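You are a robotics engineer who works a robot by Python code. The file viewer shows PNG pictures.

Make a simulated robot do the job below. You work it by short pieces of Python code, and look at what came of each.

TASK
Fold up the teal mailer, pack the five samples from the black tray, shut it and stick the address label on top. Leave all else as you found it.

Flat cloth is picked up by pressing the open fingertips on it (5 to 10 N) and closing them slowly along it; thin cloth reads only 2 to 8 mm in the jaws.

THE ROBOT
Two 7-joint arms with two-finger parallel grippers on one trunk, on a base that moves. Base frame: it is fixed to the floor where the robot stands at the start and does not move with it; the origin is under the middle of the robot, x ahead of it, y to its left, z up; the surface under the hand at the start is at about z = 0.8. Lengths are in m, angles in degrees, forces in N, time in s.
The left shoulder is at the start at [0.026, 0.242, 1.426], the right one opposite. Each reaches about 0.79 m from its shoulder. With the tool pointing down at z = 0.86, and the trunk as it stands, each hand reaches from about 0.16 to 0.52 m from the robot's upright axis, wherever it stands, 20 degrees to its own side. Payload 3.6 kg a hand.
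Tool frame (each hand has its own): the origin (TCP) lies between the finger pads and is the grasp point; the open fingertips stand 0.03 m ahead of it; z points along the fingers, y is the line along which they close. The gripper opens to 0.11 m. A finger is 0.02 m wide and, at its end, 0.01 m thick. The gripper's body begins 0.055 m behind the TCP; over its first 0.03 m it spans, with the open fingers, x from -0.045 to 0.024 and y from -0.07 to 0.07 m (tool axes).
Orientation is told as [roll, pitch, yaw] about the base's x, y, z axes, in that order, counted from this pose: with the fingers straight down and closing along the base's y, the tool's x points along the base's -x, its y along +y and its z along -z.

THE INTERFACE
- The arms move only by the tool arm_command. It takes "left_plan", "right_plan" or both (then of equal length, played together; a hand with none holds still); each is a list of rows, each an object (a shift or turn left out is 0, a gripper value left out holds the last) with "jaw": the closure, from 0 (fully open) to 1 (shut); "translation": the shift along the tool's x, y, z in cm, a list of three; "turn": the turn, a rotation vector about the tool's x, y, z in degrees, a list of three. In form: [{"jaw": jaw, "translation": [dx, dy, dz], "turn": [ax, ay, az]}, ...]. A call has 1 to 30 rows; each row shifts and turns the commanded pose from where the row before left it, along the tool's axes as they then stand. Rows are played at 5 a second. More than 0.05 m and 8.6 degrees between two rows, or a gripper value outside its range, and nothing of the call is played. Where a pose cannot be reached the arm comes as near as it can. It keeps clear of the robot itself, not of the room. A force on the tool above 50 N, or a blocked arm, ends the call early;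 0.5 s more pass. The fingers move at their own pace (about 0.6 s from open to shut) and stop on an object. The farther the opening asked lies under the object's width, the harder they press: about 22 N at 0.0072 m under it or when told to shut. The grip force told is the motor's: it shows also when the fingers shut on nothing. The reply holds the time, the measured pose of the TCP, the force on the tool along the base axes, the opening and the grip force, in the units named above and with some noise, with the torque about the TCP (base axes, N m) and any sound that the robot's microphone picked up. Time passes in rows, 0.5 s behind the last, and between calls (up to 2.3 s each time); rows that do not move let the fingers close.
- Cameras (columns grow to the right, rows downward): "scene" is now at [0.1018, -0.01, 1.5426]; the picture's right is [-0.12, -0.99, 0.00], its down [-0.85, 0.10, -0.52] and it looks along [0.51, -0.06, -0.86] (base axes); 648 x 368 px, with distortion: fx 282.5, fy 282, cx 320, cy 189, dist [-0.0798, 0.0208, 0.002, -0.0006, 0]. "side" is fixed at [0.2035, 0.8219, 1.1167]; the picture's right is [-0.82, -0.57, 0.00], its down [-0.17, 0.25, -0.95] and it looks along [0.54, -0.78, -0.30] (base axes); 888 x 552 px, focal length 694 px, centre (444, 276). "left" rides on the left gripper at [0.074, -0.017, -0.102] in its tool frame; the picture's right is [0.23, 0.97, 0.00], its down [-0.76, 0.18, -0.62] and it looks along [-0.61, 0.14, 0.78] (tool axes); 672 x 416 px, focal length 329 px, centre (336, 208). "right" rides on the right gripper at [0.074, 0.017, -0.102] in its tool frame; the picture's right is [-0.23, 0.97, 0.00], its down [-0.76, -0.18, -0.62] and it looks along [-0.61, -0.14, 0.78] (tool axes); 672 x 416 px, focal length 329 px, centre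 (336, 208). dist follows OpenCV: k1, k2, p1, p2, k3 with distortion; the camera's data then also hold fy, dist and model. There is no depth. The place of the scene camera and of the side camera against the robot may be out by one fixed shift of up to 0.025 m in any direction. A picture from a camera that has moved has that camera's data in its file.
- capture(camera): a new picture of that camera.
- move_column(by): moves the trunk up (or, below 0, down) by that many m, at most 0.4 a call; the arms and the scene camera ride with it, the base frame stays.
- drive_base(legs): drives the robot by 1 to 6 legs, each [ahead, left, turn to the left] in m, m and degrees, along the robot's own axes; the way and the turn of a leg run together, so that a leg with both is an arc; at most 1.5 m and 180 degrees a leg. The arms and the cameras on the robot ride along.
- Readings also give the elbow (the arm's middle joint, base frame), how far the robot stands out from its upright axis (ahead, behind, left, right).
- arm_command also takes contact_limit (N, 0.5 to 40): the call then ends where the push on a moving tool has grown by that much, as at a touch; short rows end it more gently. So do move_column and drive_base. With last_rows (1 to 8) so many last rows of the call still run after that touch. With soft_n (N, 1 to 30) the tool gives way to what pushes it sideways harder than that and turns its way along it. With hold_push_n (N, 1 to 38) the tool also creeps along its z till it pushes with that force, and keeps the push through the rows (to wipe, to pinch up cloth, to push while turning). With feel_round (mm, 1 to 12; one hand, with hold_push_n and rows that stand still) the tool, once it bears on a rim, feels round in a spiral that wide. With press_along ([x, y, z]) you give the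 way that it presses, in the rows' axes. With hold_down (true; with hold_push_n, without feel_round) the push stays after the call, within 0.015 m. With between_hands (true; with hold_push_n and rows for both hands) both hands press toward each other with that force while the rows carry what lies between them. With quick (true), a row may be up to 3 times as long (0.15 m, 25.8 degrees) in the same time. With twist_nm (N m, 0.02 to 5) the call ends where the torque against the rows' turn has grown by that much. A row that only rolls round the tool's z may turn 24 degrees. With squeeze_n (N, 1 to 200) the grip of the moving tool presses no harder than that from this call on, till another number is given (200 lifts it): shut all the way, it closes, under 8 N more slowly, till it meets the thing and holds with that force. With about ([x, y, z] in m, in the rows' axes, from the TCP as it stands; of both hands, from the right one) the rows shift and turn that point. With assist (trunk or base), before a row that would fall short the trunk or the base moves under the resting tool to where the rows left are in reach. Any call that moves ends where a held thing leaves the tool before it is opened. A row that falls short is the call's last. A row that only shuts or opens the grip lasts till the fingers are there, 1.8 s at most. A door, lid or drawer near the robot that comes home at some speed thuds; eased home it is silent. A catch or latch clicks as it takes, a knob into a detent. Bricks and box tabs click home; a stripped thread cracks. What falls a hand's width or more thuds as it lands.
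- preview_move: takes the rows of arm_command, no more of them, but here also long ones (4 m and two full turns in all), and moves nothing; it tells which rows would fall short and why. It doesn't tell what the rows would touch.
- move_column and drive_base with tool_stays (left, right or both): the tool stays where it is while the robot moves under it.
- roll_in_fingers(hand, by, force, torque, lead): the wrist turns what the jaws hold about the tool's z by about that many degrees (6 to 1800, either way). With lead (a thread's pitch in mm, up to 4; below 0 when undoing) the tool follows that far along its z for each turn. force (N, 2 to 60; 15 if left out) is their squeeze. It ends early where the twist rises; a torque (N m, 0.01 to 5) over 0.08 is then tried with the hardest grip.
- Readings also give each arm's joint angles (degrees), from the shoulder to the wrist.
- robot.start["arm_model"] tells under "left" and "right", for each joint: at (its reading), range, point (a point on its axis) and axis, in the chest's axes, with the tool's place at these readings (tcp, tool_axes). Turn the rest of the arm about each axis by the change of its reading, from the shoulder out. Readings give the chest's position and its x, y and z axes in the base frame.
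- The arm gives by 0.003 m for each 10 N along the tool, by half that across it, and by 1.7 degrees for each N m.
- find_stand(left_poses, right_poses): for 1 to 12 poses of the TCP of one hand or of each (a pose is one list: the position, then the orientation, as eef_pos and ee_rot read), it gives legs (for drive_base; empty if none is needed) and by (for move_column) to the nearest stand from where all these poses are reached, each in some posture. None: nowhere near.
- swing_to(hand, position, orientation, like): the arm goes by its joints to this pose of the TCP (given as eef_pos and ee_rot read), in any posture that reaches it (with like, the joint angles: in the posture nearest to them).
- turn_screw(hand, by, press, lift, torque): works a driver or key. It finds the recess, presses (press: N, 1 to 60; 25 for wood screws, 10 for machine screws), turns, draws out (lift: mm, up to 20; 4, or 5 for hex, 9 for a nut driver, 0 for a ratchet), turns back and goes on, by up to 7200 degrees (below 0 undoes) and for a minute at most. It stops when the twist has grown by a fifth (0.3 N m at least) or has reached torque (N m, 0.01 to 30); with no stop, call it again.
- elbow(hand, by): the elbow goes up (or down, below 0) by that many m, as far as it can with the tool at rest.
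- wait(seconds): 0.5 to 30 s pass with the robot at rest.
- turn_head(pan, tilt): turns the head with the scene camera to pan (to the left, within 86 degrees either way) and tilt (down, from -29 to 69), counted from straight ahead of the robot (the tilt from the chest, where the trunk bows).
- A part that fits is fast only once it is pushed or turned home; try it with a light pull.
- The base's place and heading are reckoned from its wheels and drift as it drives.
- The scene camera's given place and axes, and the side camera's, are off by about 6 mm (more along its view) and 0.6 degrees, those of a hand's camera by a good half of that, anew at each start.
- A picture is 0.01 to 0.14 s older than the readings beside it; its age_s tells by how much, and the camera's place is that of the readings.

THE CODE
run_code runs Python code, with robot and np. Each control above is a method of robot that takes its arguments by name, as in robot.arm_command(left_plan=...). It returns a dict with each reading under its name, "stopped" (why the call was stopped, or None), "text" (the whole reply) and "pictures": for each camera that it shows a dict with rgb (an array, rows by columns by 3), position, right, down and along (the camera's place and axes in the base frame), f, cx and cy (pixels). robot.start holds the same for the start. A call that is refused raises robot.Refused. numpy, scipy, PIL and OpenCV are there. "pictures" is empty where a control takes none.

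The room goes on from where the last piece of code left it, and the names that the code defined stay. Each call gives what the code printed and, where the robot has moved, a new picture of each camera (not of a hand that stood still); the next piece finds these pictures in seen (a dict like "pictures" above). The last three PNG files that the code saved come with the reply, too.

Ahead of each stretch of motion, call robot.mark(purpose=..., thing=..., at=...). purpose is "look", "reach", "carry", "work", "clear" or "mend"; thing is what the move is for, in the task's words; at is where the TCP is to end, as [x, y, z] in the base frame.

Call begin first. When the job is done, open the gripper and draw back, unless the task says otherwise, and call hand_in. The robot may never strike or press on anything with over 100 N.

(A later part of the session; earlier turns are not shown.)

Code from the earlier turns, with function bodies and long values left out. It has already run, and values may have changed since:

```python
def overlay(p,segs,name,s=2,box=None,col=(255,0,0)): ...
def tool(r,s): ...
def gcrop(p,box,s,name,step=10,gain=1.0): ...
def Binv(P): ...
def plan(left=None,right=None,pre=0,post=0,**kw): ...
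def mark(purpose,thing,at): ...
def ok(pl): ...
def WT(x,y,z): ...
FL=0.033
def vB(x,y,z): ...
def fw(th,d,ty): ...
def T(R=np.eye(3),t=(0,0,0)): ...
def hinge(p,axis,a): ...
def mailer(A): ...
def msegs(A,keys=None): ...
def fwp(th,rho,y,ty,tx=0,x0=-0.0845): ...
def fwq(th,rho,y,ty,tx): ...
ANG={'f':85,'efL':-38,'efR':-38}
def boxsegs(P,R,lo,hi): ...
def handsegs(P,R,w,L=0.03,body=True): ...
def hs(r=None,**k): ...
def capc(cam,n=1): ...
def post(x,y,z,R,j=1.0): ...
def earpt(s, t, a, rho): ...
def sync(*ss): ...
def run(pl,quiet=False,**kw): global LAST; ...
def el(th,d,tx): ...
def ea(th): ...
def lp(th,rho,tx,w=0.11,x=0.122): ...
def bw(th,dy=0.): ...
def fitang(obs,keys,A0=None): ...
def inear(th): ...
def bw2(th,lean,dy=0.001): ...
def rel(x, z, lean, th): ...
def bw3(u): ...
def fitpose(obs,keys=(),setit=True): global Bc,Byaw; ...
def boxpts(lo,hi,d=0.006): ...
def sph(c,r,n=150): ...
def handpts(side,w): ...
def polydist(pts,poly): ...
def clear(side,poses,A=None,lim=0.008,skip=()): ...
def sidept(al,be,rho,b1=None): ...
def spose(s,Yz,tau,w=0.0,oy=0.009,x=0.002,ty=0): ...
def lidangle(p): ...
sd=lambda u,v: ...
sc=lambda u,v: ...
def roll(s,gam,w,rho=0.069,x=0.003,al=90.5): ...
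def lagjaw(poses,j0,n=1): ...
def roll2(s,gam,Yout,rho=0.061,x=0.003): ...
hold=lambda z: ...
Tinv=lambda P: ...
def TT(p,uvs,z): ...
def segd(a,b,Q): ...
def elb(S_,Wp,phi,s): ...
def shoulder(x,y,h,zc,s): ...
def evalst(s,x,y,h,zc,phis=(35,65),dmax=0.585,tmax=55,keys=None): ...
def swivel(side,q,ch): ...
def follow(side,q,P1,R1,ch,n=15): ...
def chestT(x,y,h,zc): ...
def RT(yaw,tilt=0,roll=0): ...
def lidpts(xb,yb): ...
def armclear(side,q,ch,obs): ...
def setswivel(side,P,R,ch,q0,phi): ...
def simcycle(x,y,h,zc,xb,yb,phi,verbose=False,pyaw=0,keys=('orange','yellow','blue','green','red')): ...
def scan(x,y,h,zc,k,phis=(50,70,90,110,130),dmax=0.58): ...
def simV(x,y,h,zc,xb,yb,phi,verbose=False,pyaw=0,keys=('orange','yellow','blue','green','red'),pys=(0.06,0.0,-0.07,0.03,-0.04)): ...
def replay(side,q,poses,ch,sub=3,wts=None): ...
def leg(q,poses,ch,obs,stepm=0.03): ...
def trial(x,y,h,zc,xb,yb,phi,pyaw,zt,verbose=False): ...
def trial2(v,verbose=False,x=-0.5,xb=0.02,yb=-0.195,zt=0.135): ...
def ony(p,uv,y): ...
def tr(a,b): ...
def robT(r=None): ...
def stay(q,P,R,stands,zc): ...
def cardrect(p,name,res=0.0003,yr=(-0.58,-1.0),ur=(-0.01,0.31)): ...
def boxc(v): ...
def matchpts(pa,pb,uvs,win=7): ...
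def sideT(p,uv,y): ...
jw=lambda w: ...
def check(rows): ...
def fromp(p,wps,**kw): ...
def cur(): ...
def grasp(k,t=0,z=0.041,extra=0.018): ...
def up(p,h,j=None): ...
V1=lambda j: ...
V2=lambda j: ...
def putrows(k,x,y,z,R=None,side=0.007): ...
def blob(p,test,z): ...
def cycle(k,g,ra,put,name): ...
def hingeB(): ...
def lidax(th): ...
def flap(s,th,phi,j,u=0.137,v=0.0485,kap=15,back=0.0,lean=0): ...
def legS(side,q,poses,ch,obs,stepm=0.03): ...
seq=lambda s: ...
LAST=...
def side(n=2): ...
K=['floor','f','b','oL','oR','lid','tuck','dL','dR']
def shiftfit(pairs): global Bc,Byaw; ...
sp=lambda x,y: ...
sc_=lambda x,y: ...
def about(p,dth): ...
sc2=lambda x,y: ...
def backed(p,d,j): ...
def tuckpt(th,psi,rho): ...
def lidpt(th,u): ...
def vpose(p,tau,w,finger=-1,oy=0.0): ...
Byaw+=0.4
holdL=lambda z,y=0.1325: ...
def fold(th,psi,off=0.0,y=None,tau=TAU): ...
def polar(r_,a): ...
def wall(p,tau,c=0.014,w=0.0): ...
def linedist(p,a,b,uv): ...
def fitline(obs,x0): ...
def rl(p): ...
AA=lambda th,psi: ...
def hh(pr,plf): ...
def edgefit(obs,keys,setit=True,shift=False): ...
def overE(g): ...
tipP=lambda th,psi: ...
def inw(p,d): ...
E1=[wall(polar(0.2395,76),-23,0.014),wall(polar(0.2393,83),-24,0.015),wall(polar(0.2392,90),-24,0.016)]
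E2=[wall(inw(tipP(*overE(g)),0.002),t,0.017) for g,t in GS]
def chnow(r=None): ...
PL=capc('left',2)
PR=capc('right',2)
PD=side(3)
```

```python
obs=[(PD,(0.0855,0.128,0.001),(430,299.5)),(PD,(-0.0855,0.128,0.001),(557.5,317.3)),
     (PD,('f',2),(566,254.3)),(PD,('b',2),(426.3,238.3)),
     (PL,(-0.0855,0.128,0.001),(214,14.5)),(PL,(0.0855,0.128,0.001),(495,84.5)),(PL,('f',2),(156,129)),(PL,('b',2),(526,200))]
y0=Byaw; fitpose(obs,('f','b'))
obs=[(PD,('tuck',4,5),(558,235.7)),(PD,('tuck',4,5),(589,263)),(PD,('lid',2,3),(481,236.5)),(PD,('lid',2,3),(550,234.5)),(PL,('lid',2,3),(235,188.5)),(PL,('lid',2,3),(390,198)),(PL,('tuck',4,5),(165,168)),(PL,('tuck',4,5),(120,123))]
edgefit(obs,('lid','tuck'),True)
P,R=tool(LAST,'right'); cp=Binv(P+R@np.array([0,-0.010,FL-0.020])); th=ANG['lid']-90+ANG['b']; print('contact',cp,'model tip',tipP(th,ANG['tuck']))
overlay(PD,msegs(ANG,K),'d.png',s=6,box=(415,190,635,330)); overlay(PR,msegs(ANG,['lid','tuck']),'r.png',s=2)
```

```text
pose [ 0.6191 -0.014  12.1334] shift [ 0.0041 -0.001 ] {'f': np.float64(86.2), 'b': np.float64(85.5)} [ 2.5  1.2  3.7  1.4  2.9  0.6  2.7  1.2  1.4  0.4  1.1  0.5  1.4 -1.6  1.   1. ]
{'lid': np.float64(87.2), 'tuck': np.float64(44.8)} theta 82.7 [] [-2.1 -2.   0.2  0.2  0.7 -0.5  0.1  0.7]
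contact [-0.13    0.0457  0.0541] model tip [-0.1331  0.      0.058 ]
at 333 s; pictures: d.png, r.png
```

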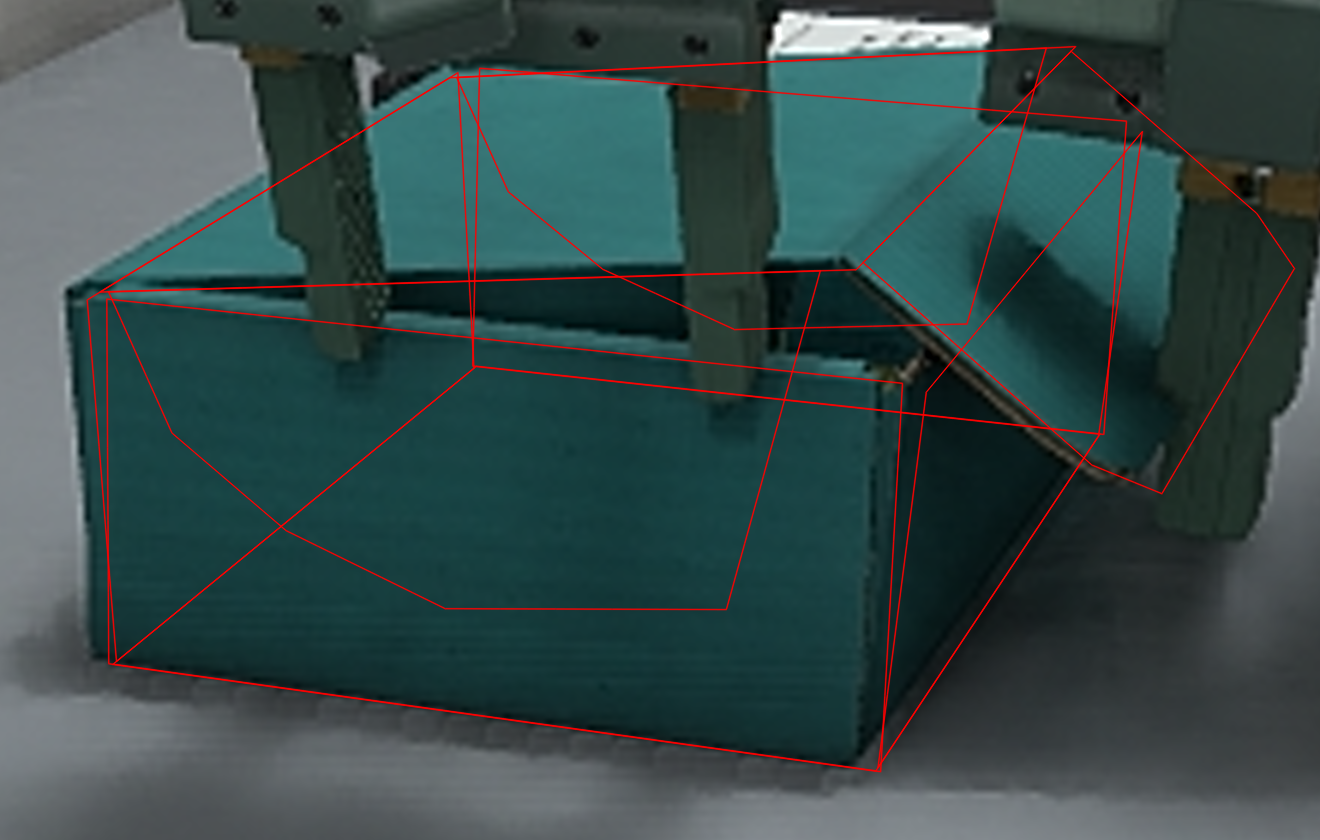

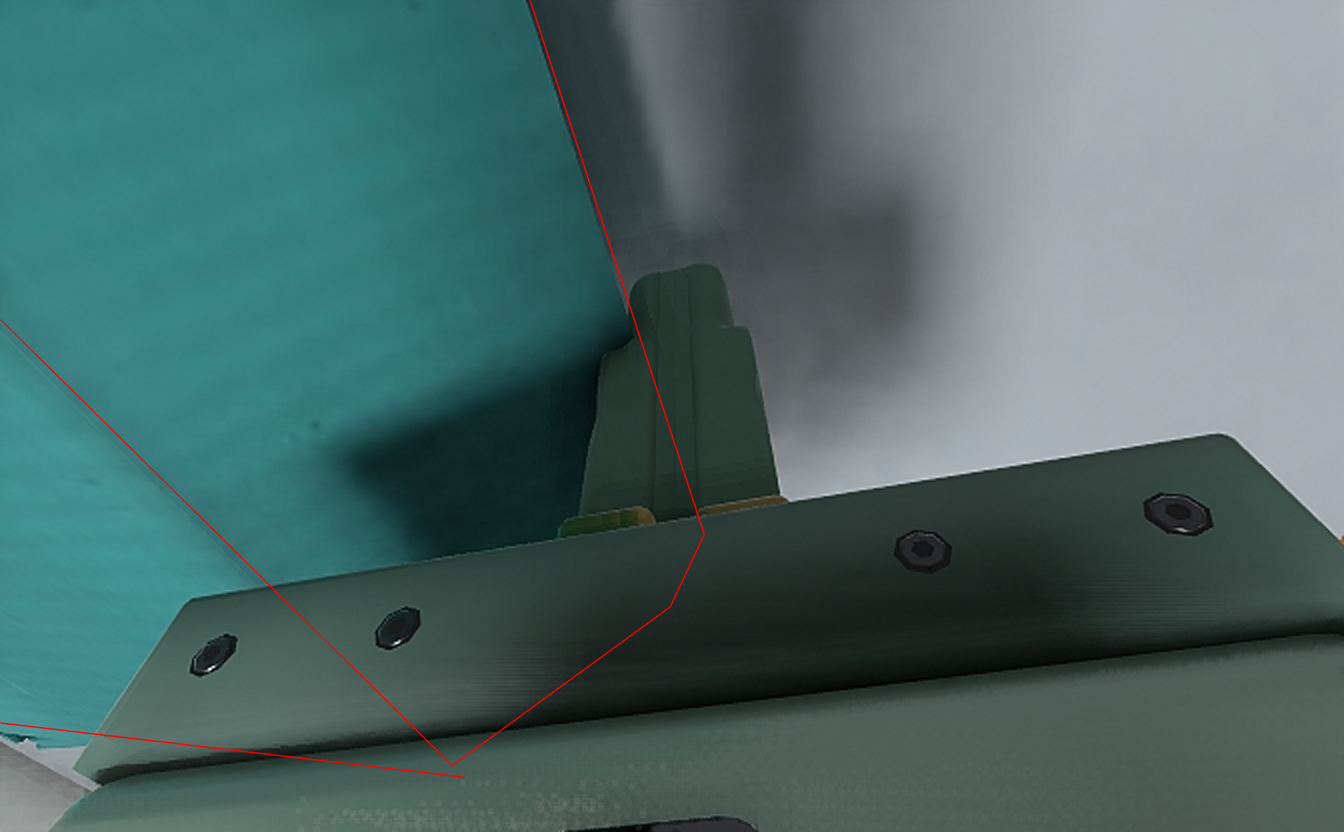

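```python
P,R=tool(LAST,'right'); YT=float(Binv(P)[1])
U=[(77,58,6),(69,70,6),(61,81,6),(55,90,8),(53,98,12),(52.5,106,16),(52.5,114,21)]
def edgepose(th,psi,tau,comp=0.0035,c=0.019): return wall(inw(tipP(th,psi),comp),tau,c)
E3=[edgepose(*u) for u in U]
clear('right',[edgepose(*u,comp=0) for u in U],[AA(u[0],u[1]) for u in U],lim=0.015,skip=[('f','tuck')])
print([hh(p,holdL(0.079,0.1304)) for p in E3])
if ok(plan(right=E3,step=0.012,smooth=0.004)):
    mark('work','tuck of the mailer lid',E3[3][0])
    run(plan(right=E3[:4],step=0.011,ang=4,smooth=0.004,post=2))
    PD=side(2); gcrop(PD,(415,120,675,330),5,'d.png',10,1.6)
```

```text
2 [-108.   46.   84.] f-/f 8, body/lid 13, body/tuck 13
3 [-95.  46.  96.] f+/f 14, f-/f 14, body/lid 12, body/tuck 12
4 [-84.  46.  96.] f+/f 11, f-/f 14, body/lid 11, body/tuck 11
5 [-72.  46.  92.] f+/f 10, body/lid 8, body/tuck 8
6 [-60.  46.  89.] body/lid 5, body/tuck 5
[np.float64(0.069), np.float64(0.061), np.float64(0.056), np.float64(0.056), np.float64(0.056), np.float64(0.054), np.float64(0.052)]
10 rows: every row is in reach
t 335.0 stopped: None chest [0.1203, -0.113, 1.3013]
 left  B=[-16.9 144.7 111.7] rpy=[  0.1 -23.  -90.1] F=[ 2.4  3.4 26.8] M=[-0.3   0.25  0.13] w=0.0692 g=0.0 err=[ 1.6 -0.5  9.9] q=[ 65  32 -83  73 108 -71 -35]
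 right B=[-99.5  44.8 129.5] rpy=[-7.9  0.1 90. ] F=[-4.5 -1.4  0.4] M=[-0.   -0.05 -0.01] w=0.0001 g=17.2 err=[-3.1 -1.   1.8] q=[  76    2 -102   80   92  -88   19]
  > right joints allow a turn about the tool's z of: [150.0, -190.0]
at 335 s; pictures: scene, right, side, d.png
```

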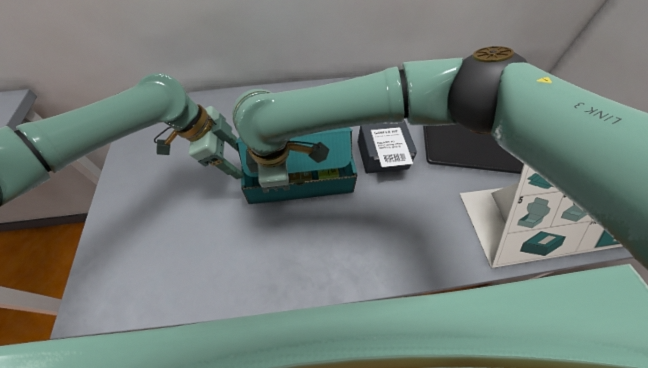

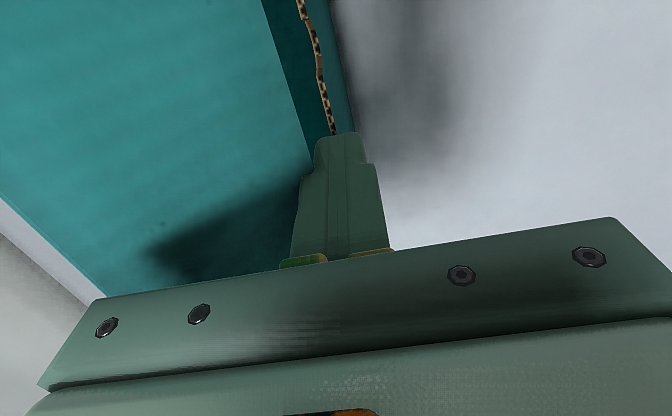

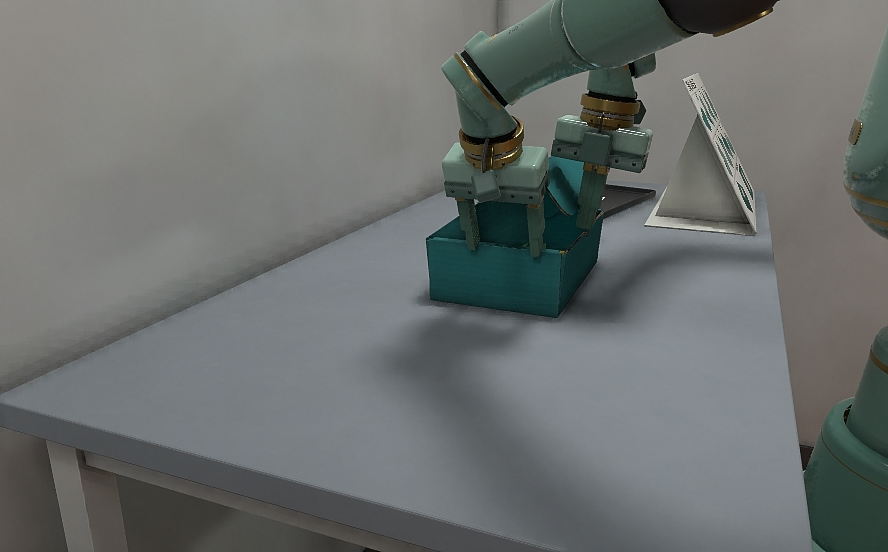

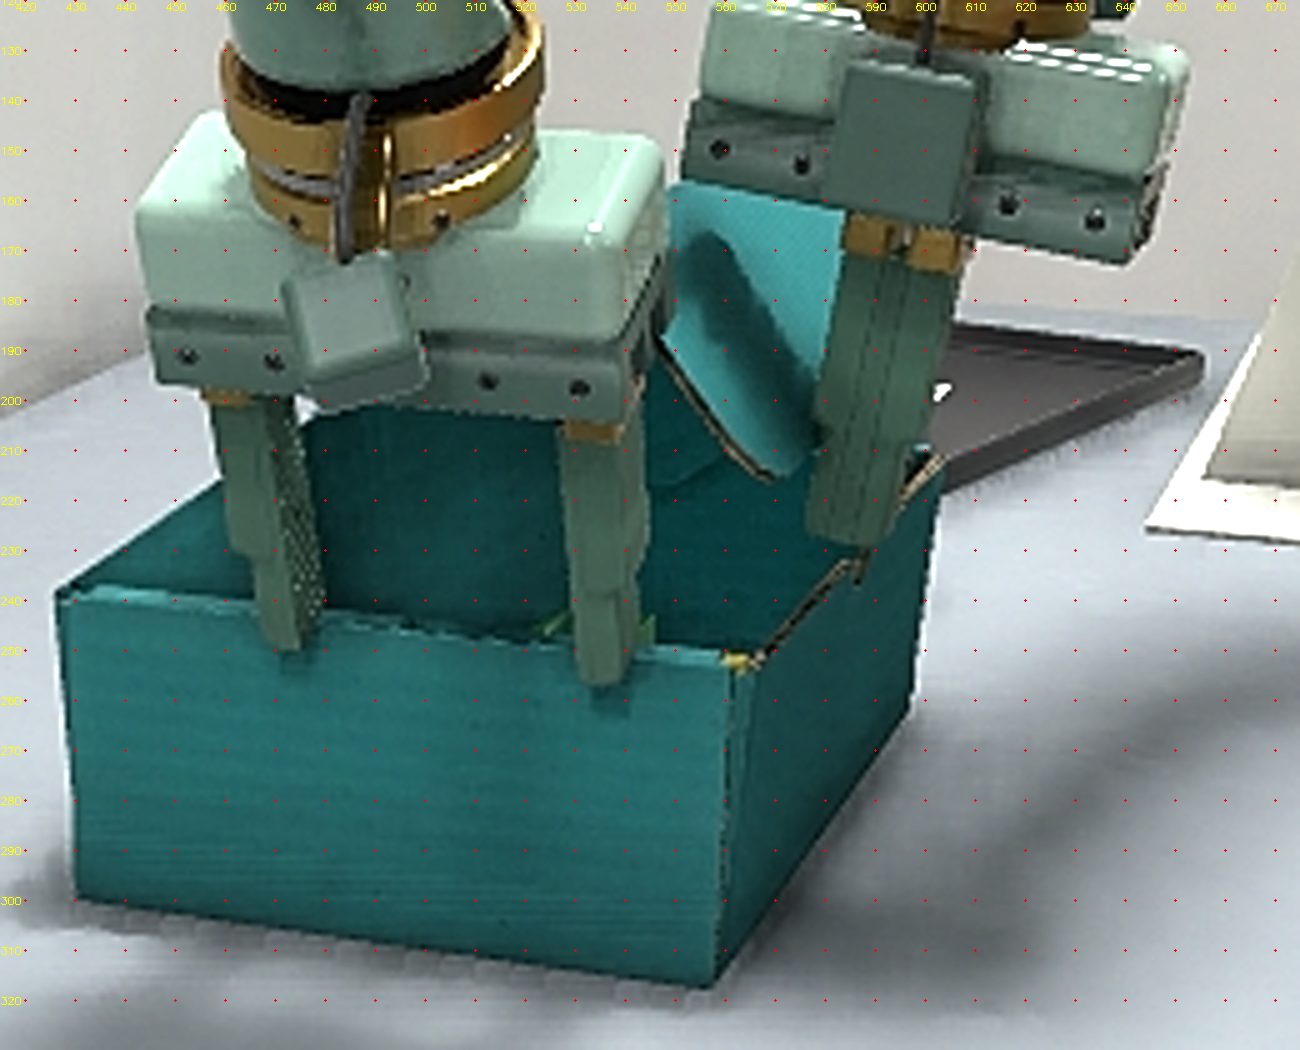

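```python
def padpose(p,tau,w=0.10): return vpose(np.array([p[0],0,p[-1]]),tau,w)
REL=[edgepose(53,100,14,0.002),edgepose(54.5,84,8,0.001),edgepose(56,66,8,0),edgepose(56.5,52,12,-0.003,0.014),
     padpose((-0.142,0.165),17,0.0),padpose((-0.128,0.182),20,0.035),padpose((-0.112,0.182),20,0.10)]
pl=plan(right=E3[4:],step=0.009,ang=4,smooth=0.004)
mark('work','tuck of the mailer lid',E3[-1][0]); run(pl)
PD1=side(1); gcrop(PD1,(415,120,675,330),4,'d0.png',10,1.6)
pl=plan(right=REL,step=0.018,ang=5,smooth=0.008)
clear('right',pl['right'][-8:],AA(56.5,55),lim=0.012); print([hh(p,holdL(0.079,0.1304)) for p in pl['right']]); ok(pl)
```

```text
t 336.4 stopped: None chest [0.1203, -0.1128, 1.3014]
 left  B=[-16.9 144.7 111.7] rpy=[  0.1 -23.1 -90.1] F=[ 1.2  4.7 26.6] M=[-0.33  0.28  0.13] w=0.0692 g=0.0 err=[ 1.6 -0.5  9.9] q=[ 65  32 -83  73 108 -71 -35]
 right B=[-72.2  45.5 121.3] rpy=[-21.2  -0.1  89.8] F=[-2.   0.3  0.7] M=[-0.05 -0.02  0.01] w=0.0001 g=17.2 err=[-3.4 -0.3  2.4] q=[  75    2 -105   81   75  -84   26]
  > right joints allow a turn about the tool's z of: [180.0, -200.0]
0 [-131.   46.  140.] f-/tuck 3
[np.float64(0.053), np.float64(0.056), np.float64(0.059), np.float64(0.067), np.float64(0.079), np.float64(0.092), np.float64(0.1), np.float64(0.096), np.float64(0.091), np.float64(0.081), np.float64(0.074), np.float64(0.075), np.float64(0.076)]
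13 rows: every row is in reach
at 336 s; pictures: scene, right, side, d0.png
```

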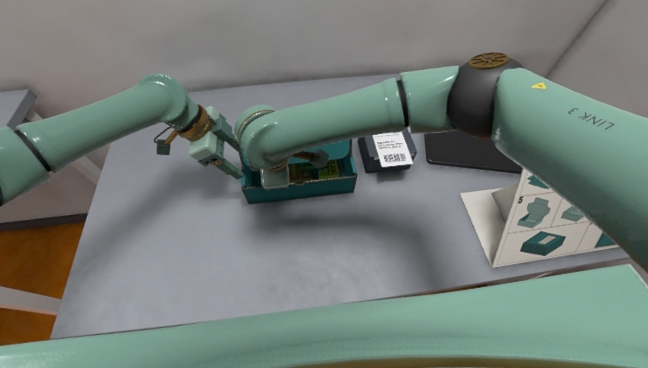

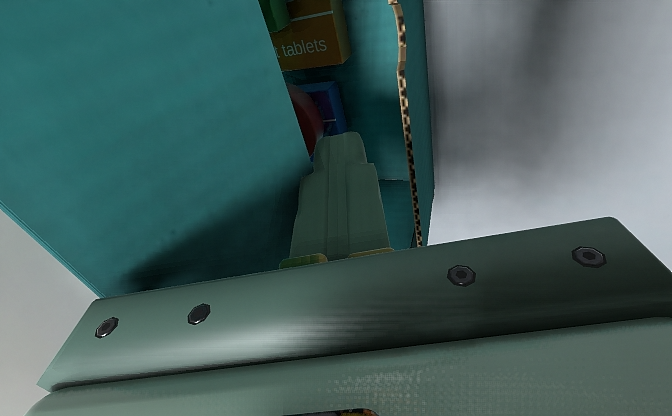

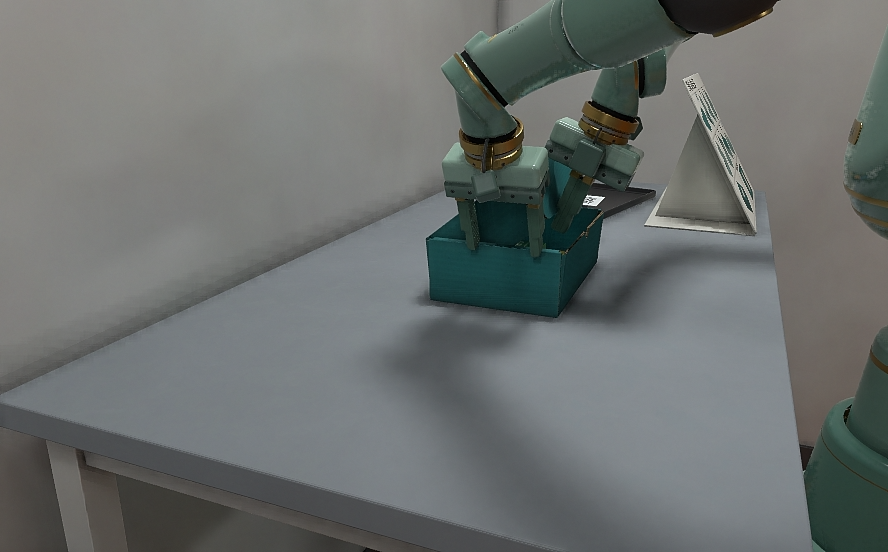

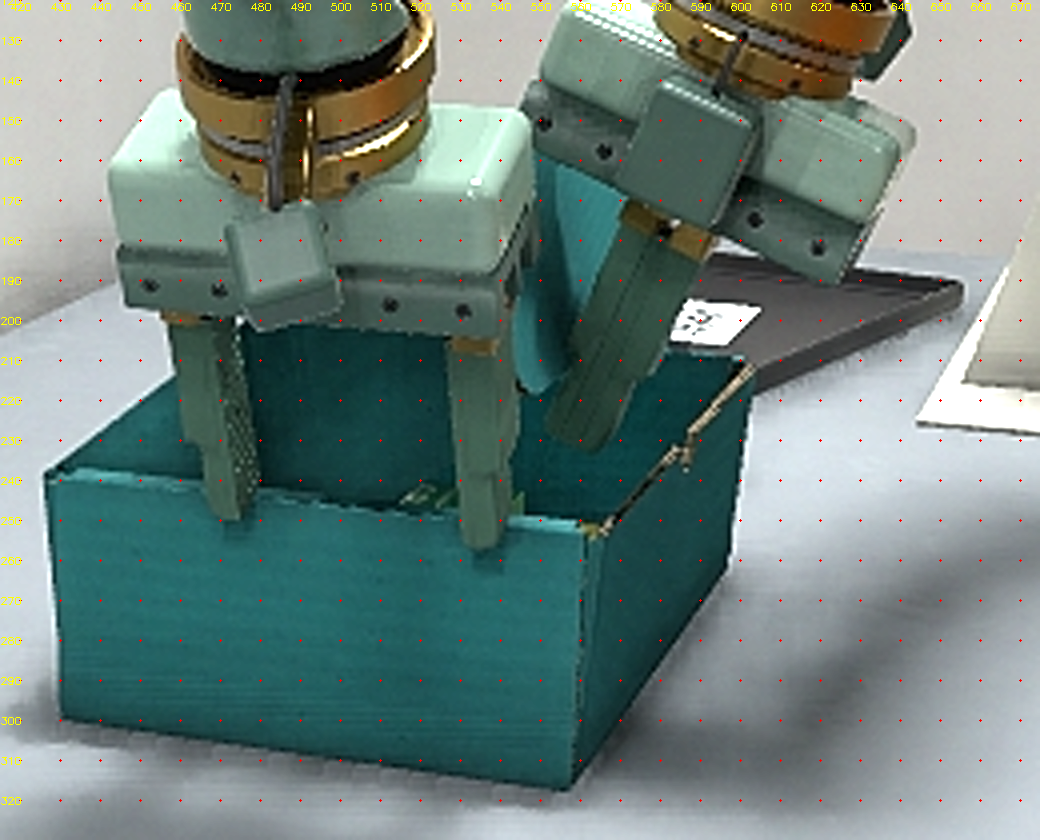

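```python
mark('reach','tuck of the mailer lid',REL[-1][0])
run(plan(right=REL[:4],step=0.018,ang=5,smooth=0.008))
PD=side(2); gcrop(PD,(415,100,675,330),4,'d.png',10,1.6)
```

```text
t 338.1 stopped: None chest [0.1206, -0.1127, 1.3013]
 left  B=[-16.9 144.7 111.7] rpy=[  0.1 -23.1 -90.1] F=[ 1.6  3.3 26.4] M=[-0.38  0.19  0.14] w=0.0692 g=0.0 err=[ 1.6 -0.5  9.9] q=[ 65  32 -83  73 108 -71 -35]
 right B=[-137.4   45.6  169.4] rpy=[-12.4   0.   89.8] F=[ 0.4  0.7 -0.2] M=[-0.02  0.   -0.01] w=0.0001 g=17.6 err=[-2.1 -0.2  1.7] q=[  81    5 -104   96   91  -94   35]
  > right joints allow a turn about the tool's z of: [130.0, -200.0]
at 338 s; pictures: scene, right, side, d.png
```

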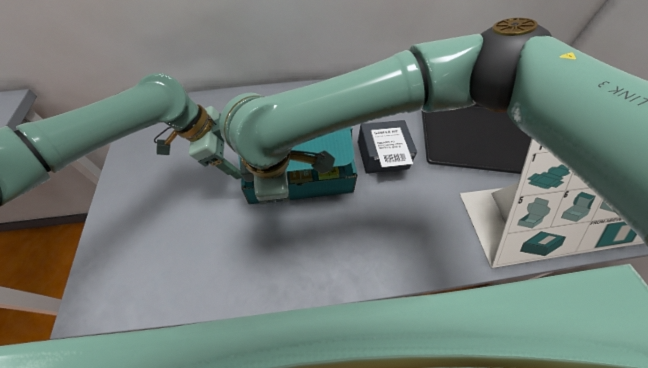

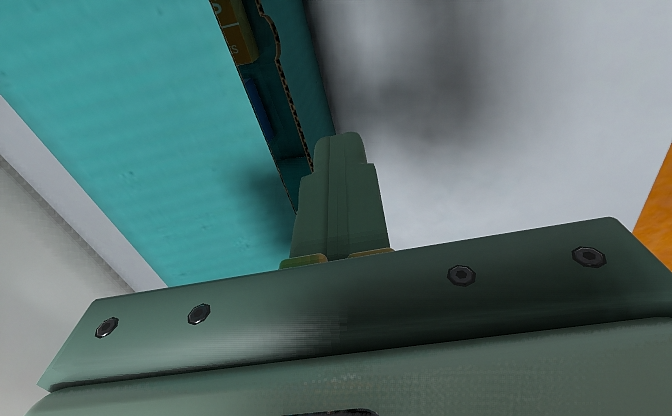

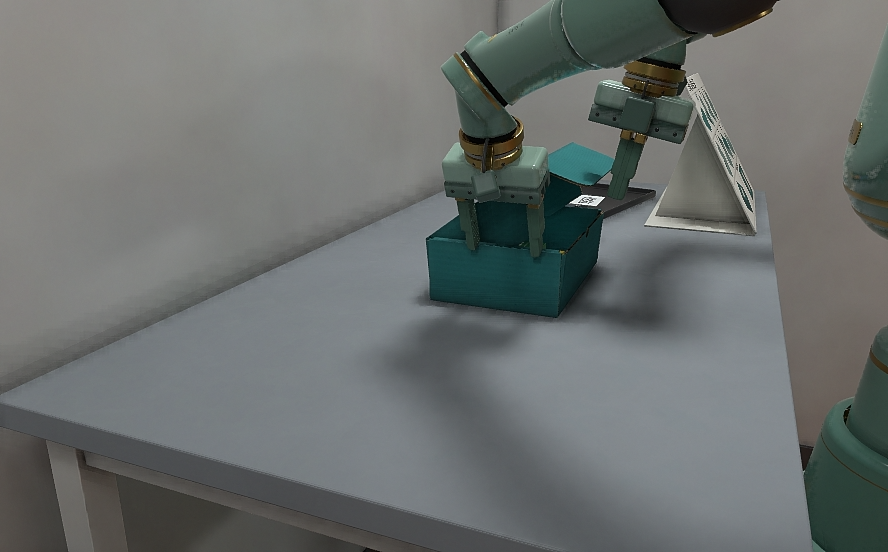

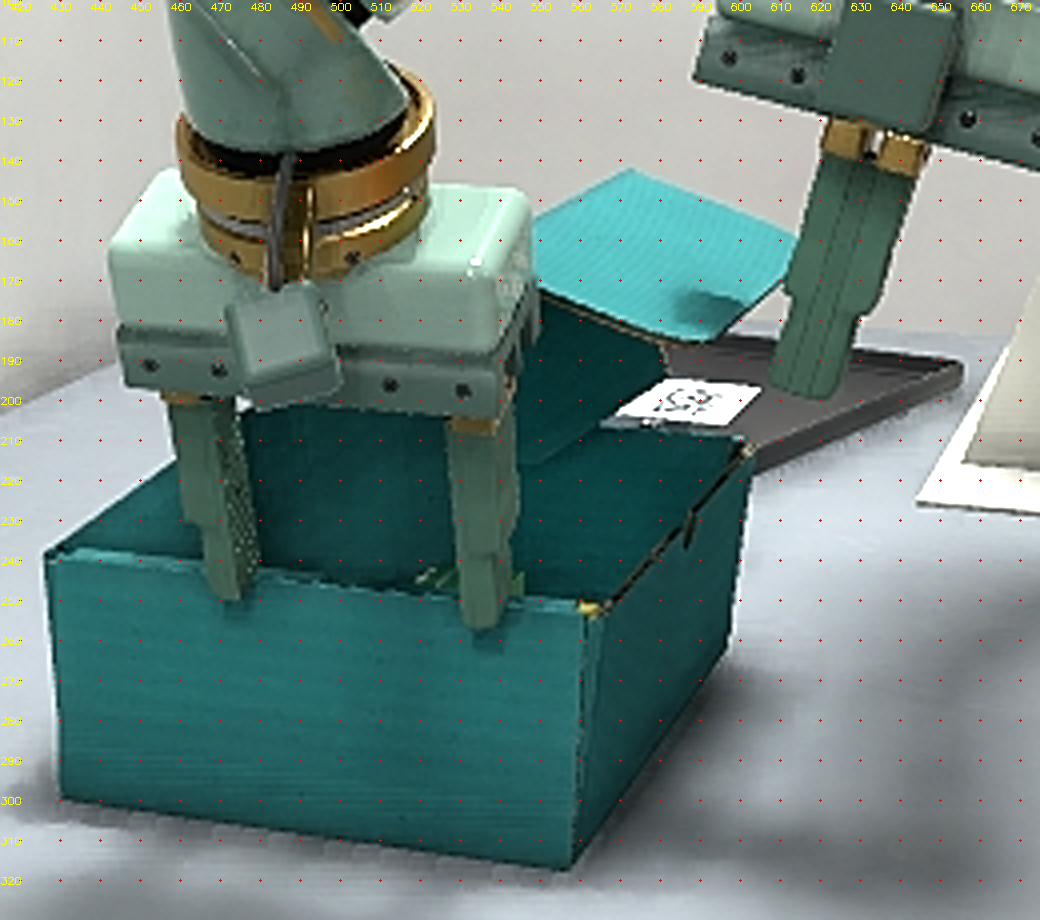

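```python
PR=capc('right',2); ANG['lid']=54+90-ANG['b']; ANG['tuck']=58
PDs=dict(PD); PDs['position']=PD['position']-vB(0.0035,0,0.001)   # side camera offset against the hand cameras
obs=[(PR,('tuck',2,3),(210,2)),(PR,('tuck',2,3),(294,210)),(PR,('lid',1,2),(2,97)),(PR,('lid',1,2),(163,285)),
     (PDs,('tuck',4,5),(551,173)),(PDs,('tuck',4,5),(578,184.7)),(PDs,('lid',1,2),(551,153.5)),(PDs,('lid',1,2),(571,143))]
edgefit(obs,('lid','tuck'),True)
overlay(PDs,msegs(ANG,K),'d.png',s=5,box=(415,120,635,330)); overlay(PR,msegs(ANG,['lid','tuck','f']),'r.png',s=2)
```

```text
{'lid': np.float64(56.2), 'tuck': np.float64(58.3)} theta 51.7 [] [ 0.3  1.6 -2.   2.7 -1.  -0.8 -1.6 -1.9]
at 338 s; pictures: d.png, r.png
```

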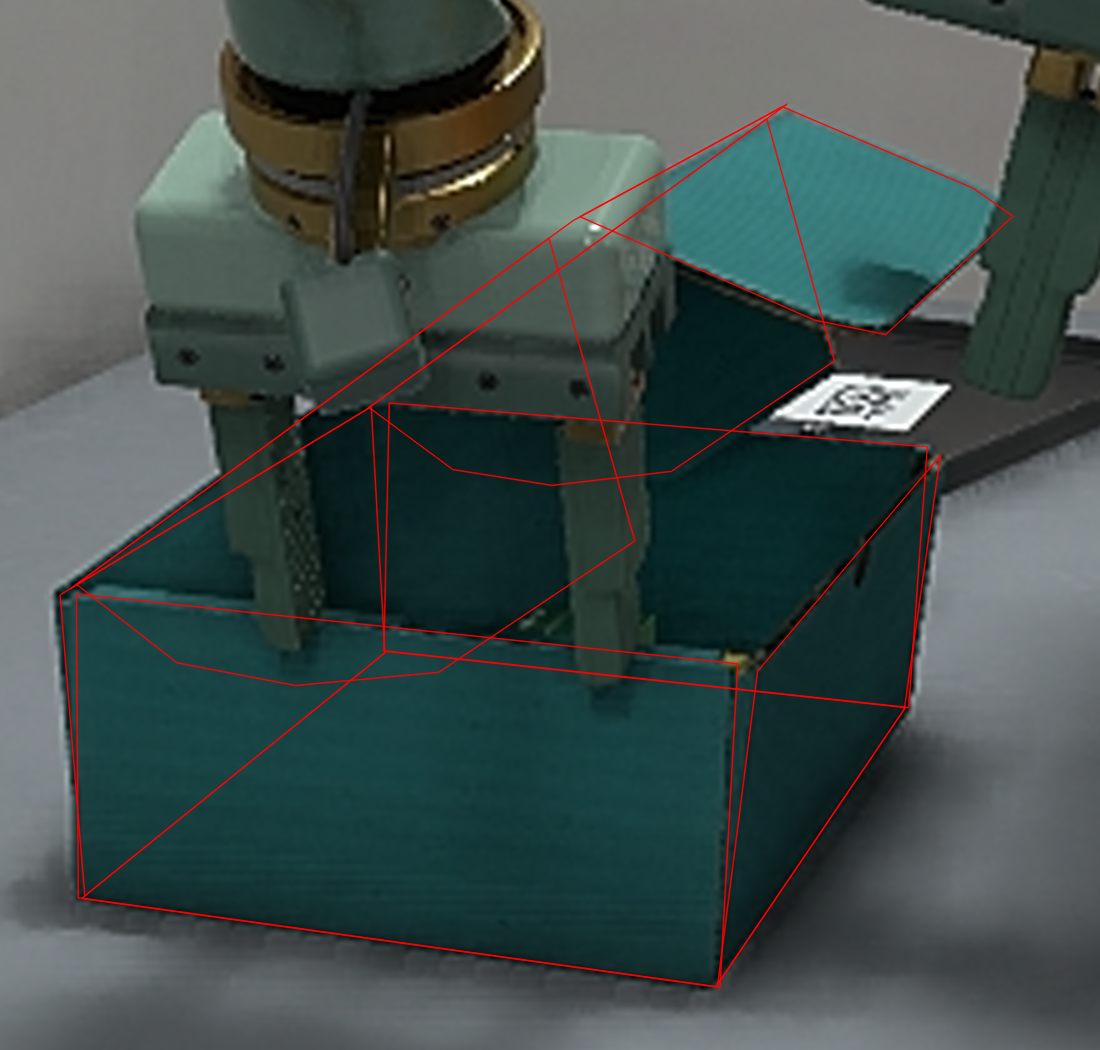

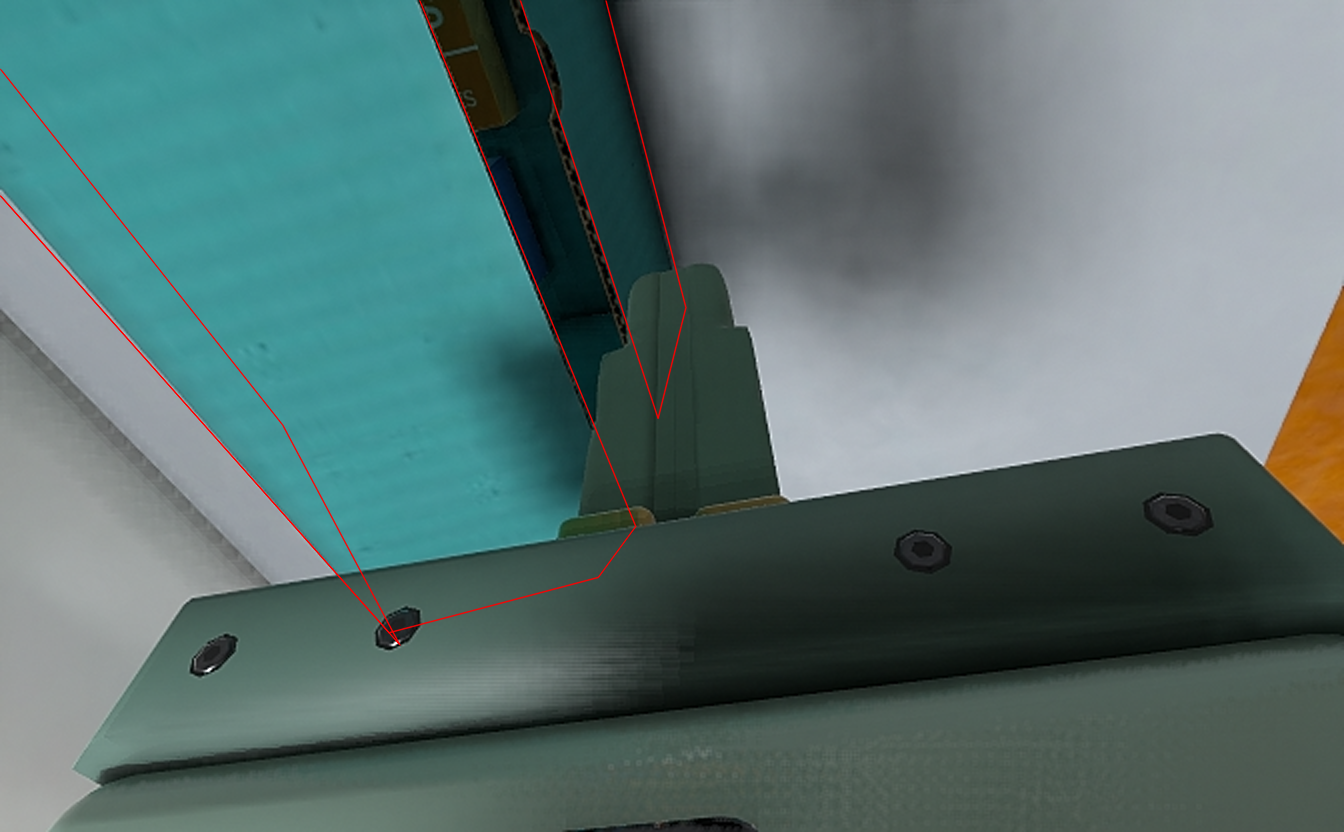

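```python
RHO=0.051
def pp(th,psi,tau,comp=0.0,off=0.0):
    t=np.radians(th+psi); return padpose(tuckpt(th,psi,RHO)+off*np.array([np.cos(t),0,np.sin(t)])*(-1)+np.array([comp,0,0]),tau,0.10)
print(tuckpt(52,58,RHO),lidpt(52,0.1653))
OP=[padpose((-0.134,0.176),12,0.0),padpose((-0.122,0.199),12,0.02),padpose((-0.104,0.203),12,0.10),padpose((-0.095,0.192),12,0.10)]
FS=[(52,58,12,0),(54,70,13,0.0005),(57,83,15,0.0015),(60.5,95,18,0.0025),(64.5,102,20,0.003),(70,102,20,0.003)]
FO=[pp(*f) for f in FS]
clear('right',plan(right=OP,step=0.02,smooth=0.01)['right'],AA(52,58),lim=0.012)
print('--'); clear('right',[pp(*f[:3]) for f in FS],[AA(f[0],f[1]) for f in FS],lim=0.015)
print([hh(p,holdL(0.079,0.1304)) for p in OP+FO]); ok(plan(right=OP+FO,step=0.02,smooth=0.005))
for f in FS: print(f,np.round(tipP(f[0],f[1]),4),np.round(tuckpt(f[0],f[1],RHO),4))
```

```text
[-0.0878  0.      0.1687] [-0.0385  0.      0.1859]
0 [-130.   46.  144.] f-/tuck 10
--
0 [-39.  46. 179.] f+/tuck 1
1 [-37.  46. 164.] f+/tuck 1
2 [-33.  46. 148.] f+/tuck 1
3 [-28.  46. 134.] f+/tuck 1
4 [-25.  46. 122.] f+/tuck 0
5 [-26.  46. 106.] f+/f 7, f+/tuck 0, f-/lid 14
[np.float64(0.099), np.float64(0.094), np.float64(0.076), np.float64(0.072), np.float64(0.069), np.float64(0.063), np.float64(0.054), np.float64(0.049), np.float64(0.044), np.float64(0.039)]
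14 rows: every row is in reach
(52, 58, 12, 0) [-0.1105  0.      0.1589] [-0.0878  0.      0.1687]
(54, 70, 13, 0.0005) [-0.1056  0.      0.1379] [-0.0859  0.      0.1529]
(57, 83, 15, 0.0015) [-0.0964  0.      0.1151] [-0.0816  0.      0.1349]
(60.5, 95, 18, 0.0025) [-0.0844  0.      0.0956] [-0.0754  0.      0.1186]
(64.5, 102, 20, 0.003) [-0.076   0.      0.0806] [-0.0716  0.      0.1049]
(70, 102, 20, 0.003) [-0.075   0.      0.0646] [-0.0729  0.      0.0893]
at 338 s; pictures: scene, side
```

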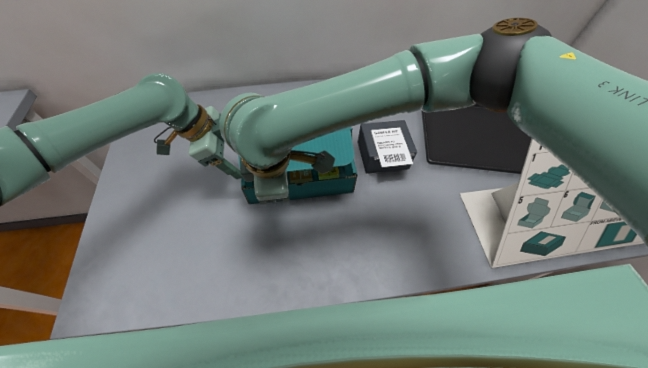

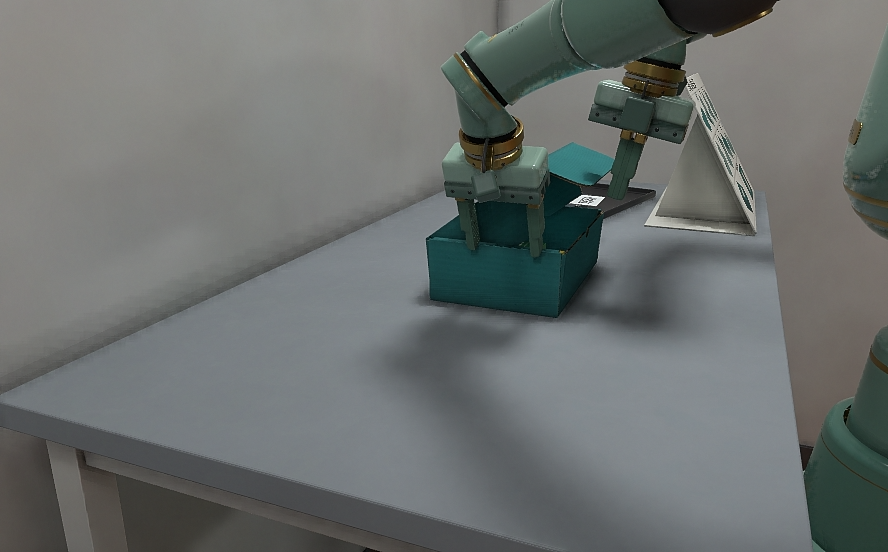

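```python
YT=0.034
OP=[padpose((-0.134,0.176),12,0.0),padpose((-0.122,0.199),12,0.02),padpose((-0.104,0.204),12,0.10),padpose((-0.094,0.196),12,0.10)]
FO=[pp(*f) for f in FS]
mark('reach','tuck of the mailer lid',FO[0][0]); run(plan(right=OP,step=0.022,smooth=0.01))
mark('work','tuck of the mailer lid',FO[3][0]); run(plan(right=FO[:4],step=0.012,smooth=0.004))
PD=side(2); gcrop(PD,(415,100,675,330),4,'d.png',10,1.6)
PR=capc('right',1); overlay(PR,msegs(AA(60.5,95),['lid','tuck','f']),'r.png',s=2)
```

```text
t 340.0 stopped: None chest [0.1207, -0.1127, 1.3013]
 left  B=[-17.  144.7 111.7] rpy=[  0.1 -23.1 -90.1] F=[ 1.9  3.  26.5] M=[-0.38  0.24  0.16] w=0.0692 g=0.1 err=[ 1.5 -0.5  9.9] q=[ 65  32 -83  73 108 -71 -35]
 right B=[-53.6  33.4 239. ] rpy=[-11.8   0.2  89.8] F=[0.  0.  0.2] M=[ 0.03 -0.01 -0.01] w=0.0997 g=0.2 err=[-1.7 -0.6  0.3] q=[ 88   6 -96  84 102 -96  20]
  > right joints allow a turn about the tool's z of: [180.0, -190.0]
t 342.0 stopped: None chest [0.1203, -0.1127, 1.3014]
 left  B=[-17.  144.7 111.7] rpy=[  0.1 -23.1 -90.1] F=[ 2.7  3.  26.1] M=[-0.34  0.25  0.08] w=0.0693 g=0.0 err=[ 1.5 -0.5  9.9] q=[ 65  32 -83  73 108 -71 -35]
 right B=[-36.4  33.6 166.6] rpy=[-17.8  -0.1  89.8] F=[-2.2  1.1  1.9] M=[ 0.05  0.14 -0.03] w=0.0999 g=0.8 err=[-0.9 -0.4  1.1] q=[  79    4 -100   78   85  -87   17]
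  > right joints allow a turn about the tool's z of: [160.0, -190.0]
at 342 s; pictures: scene, right, side, d.png, r.png
```

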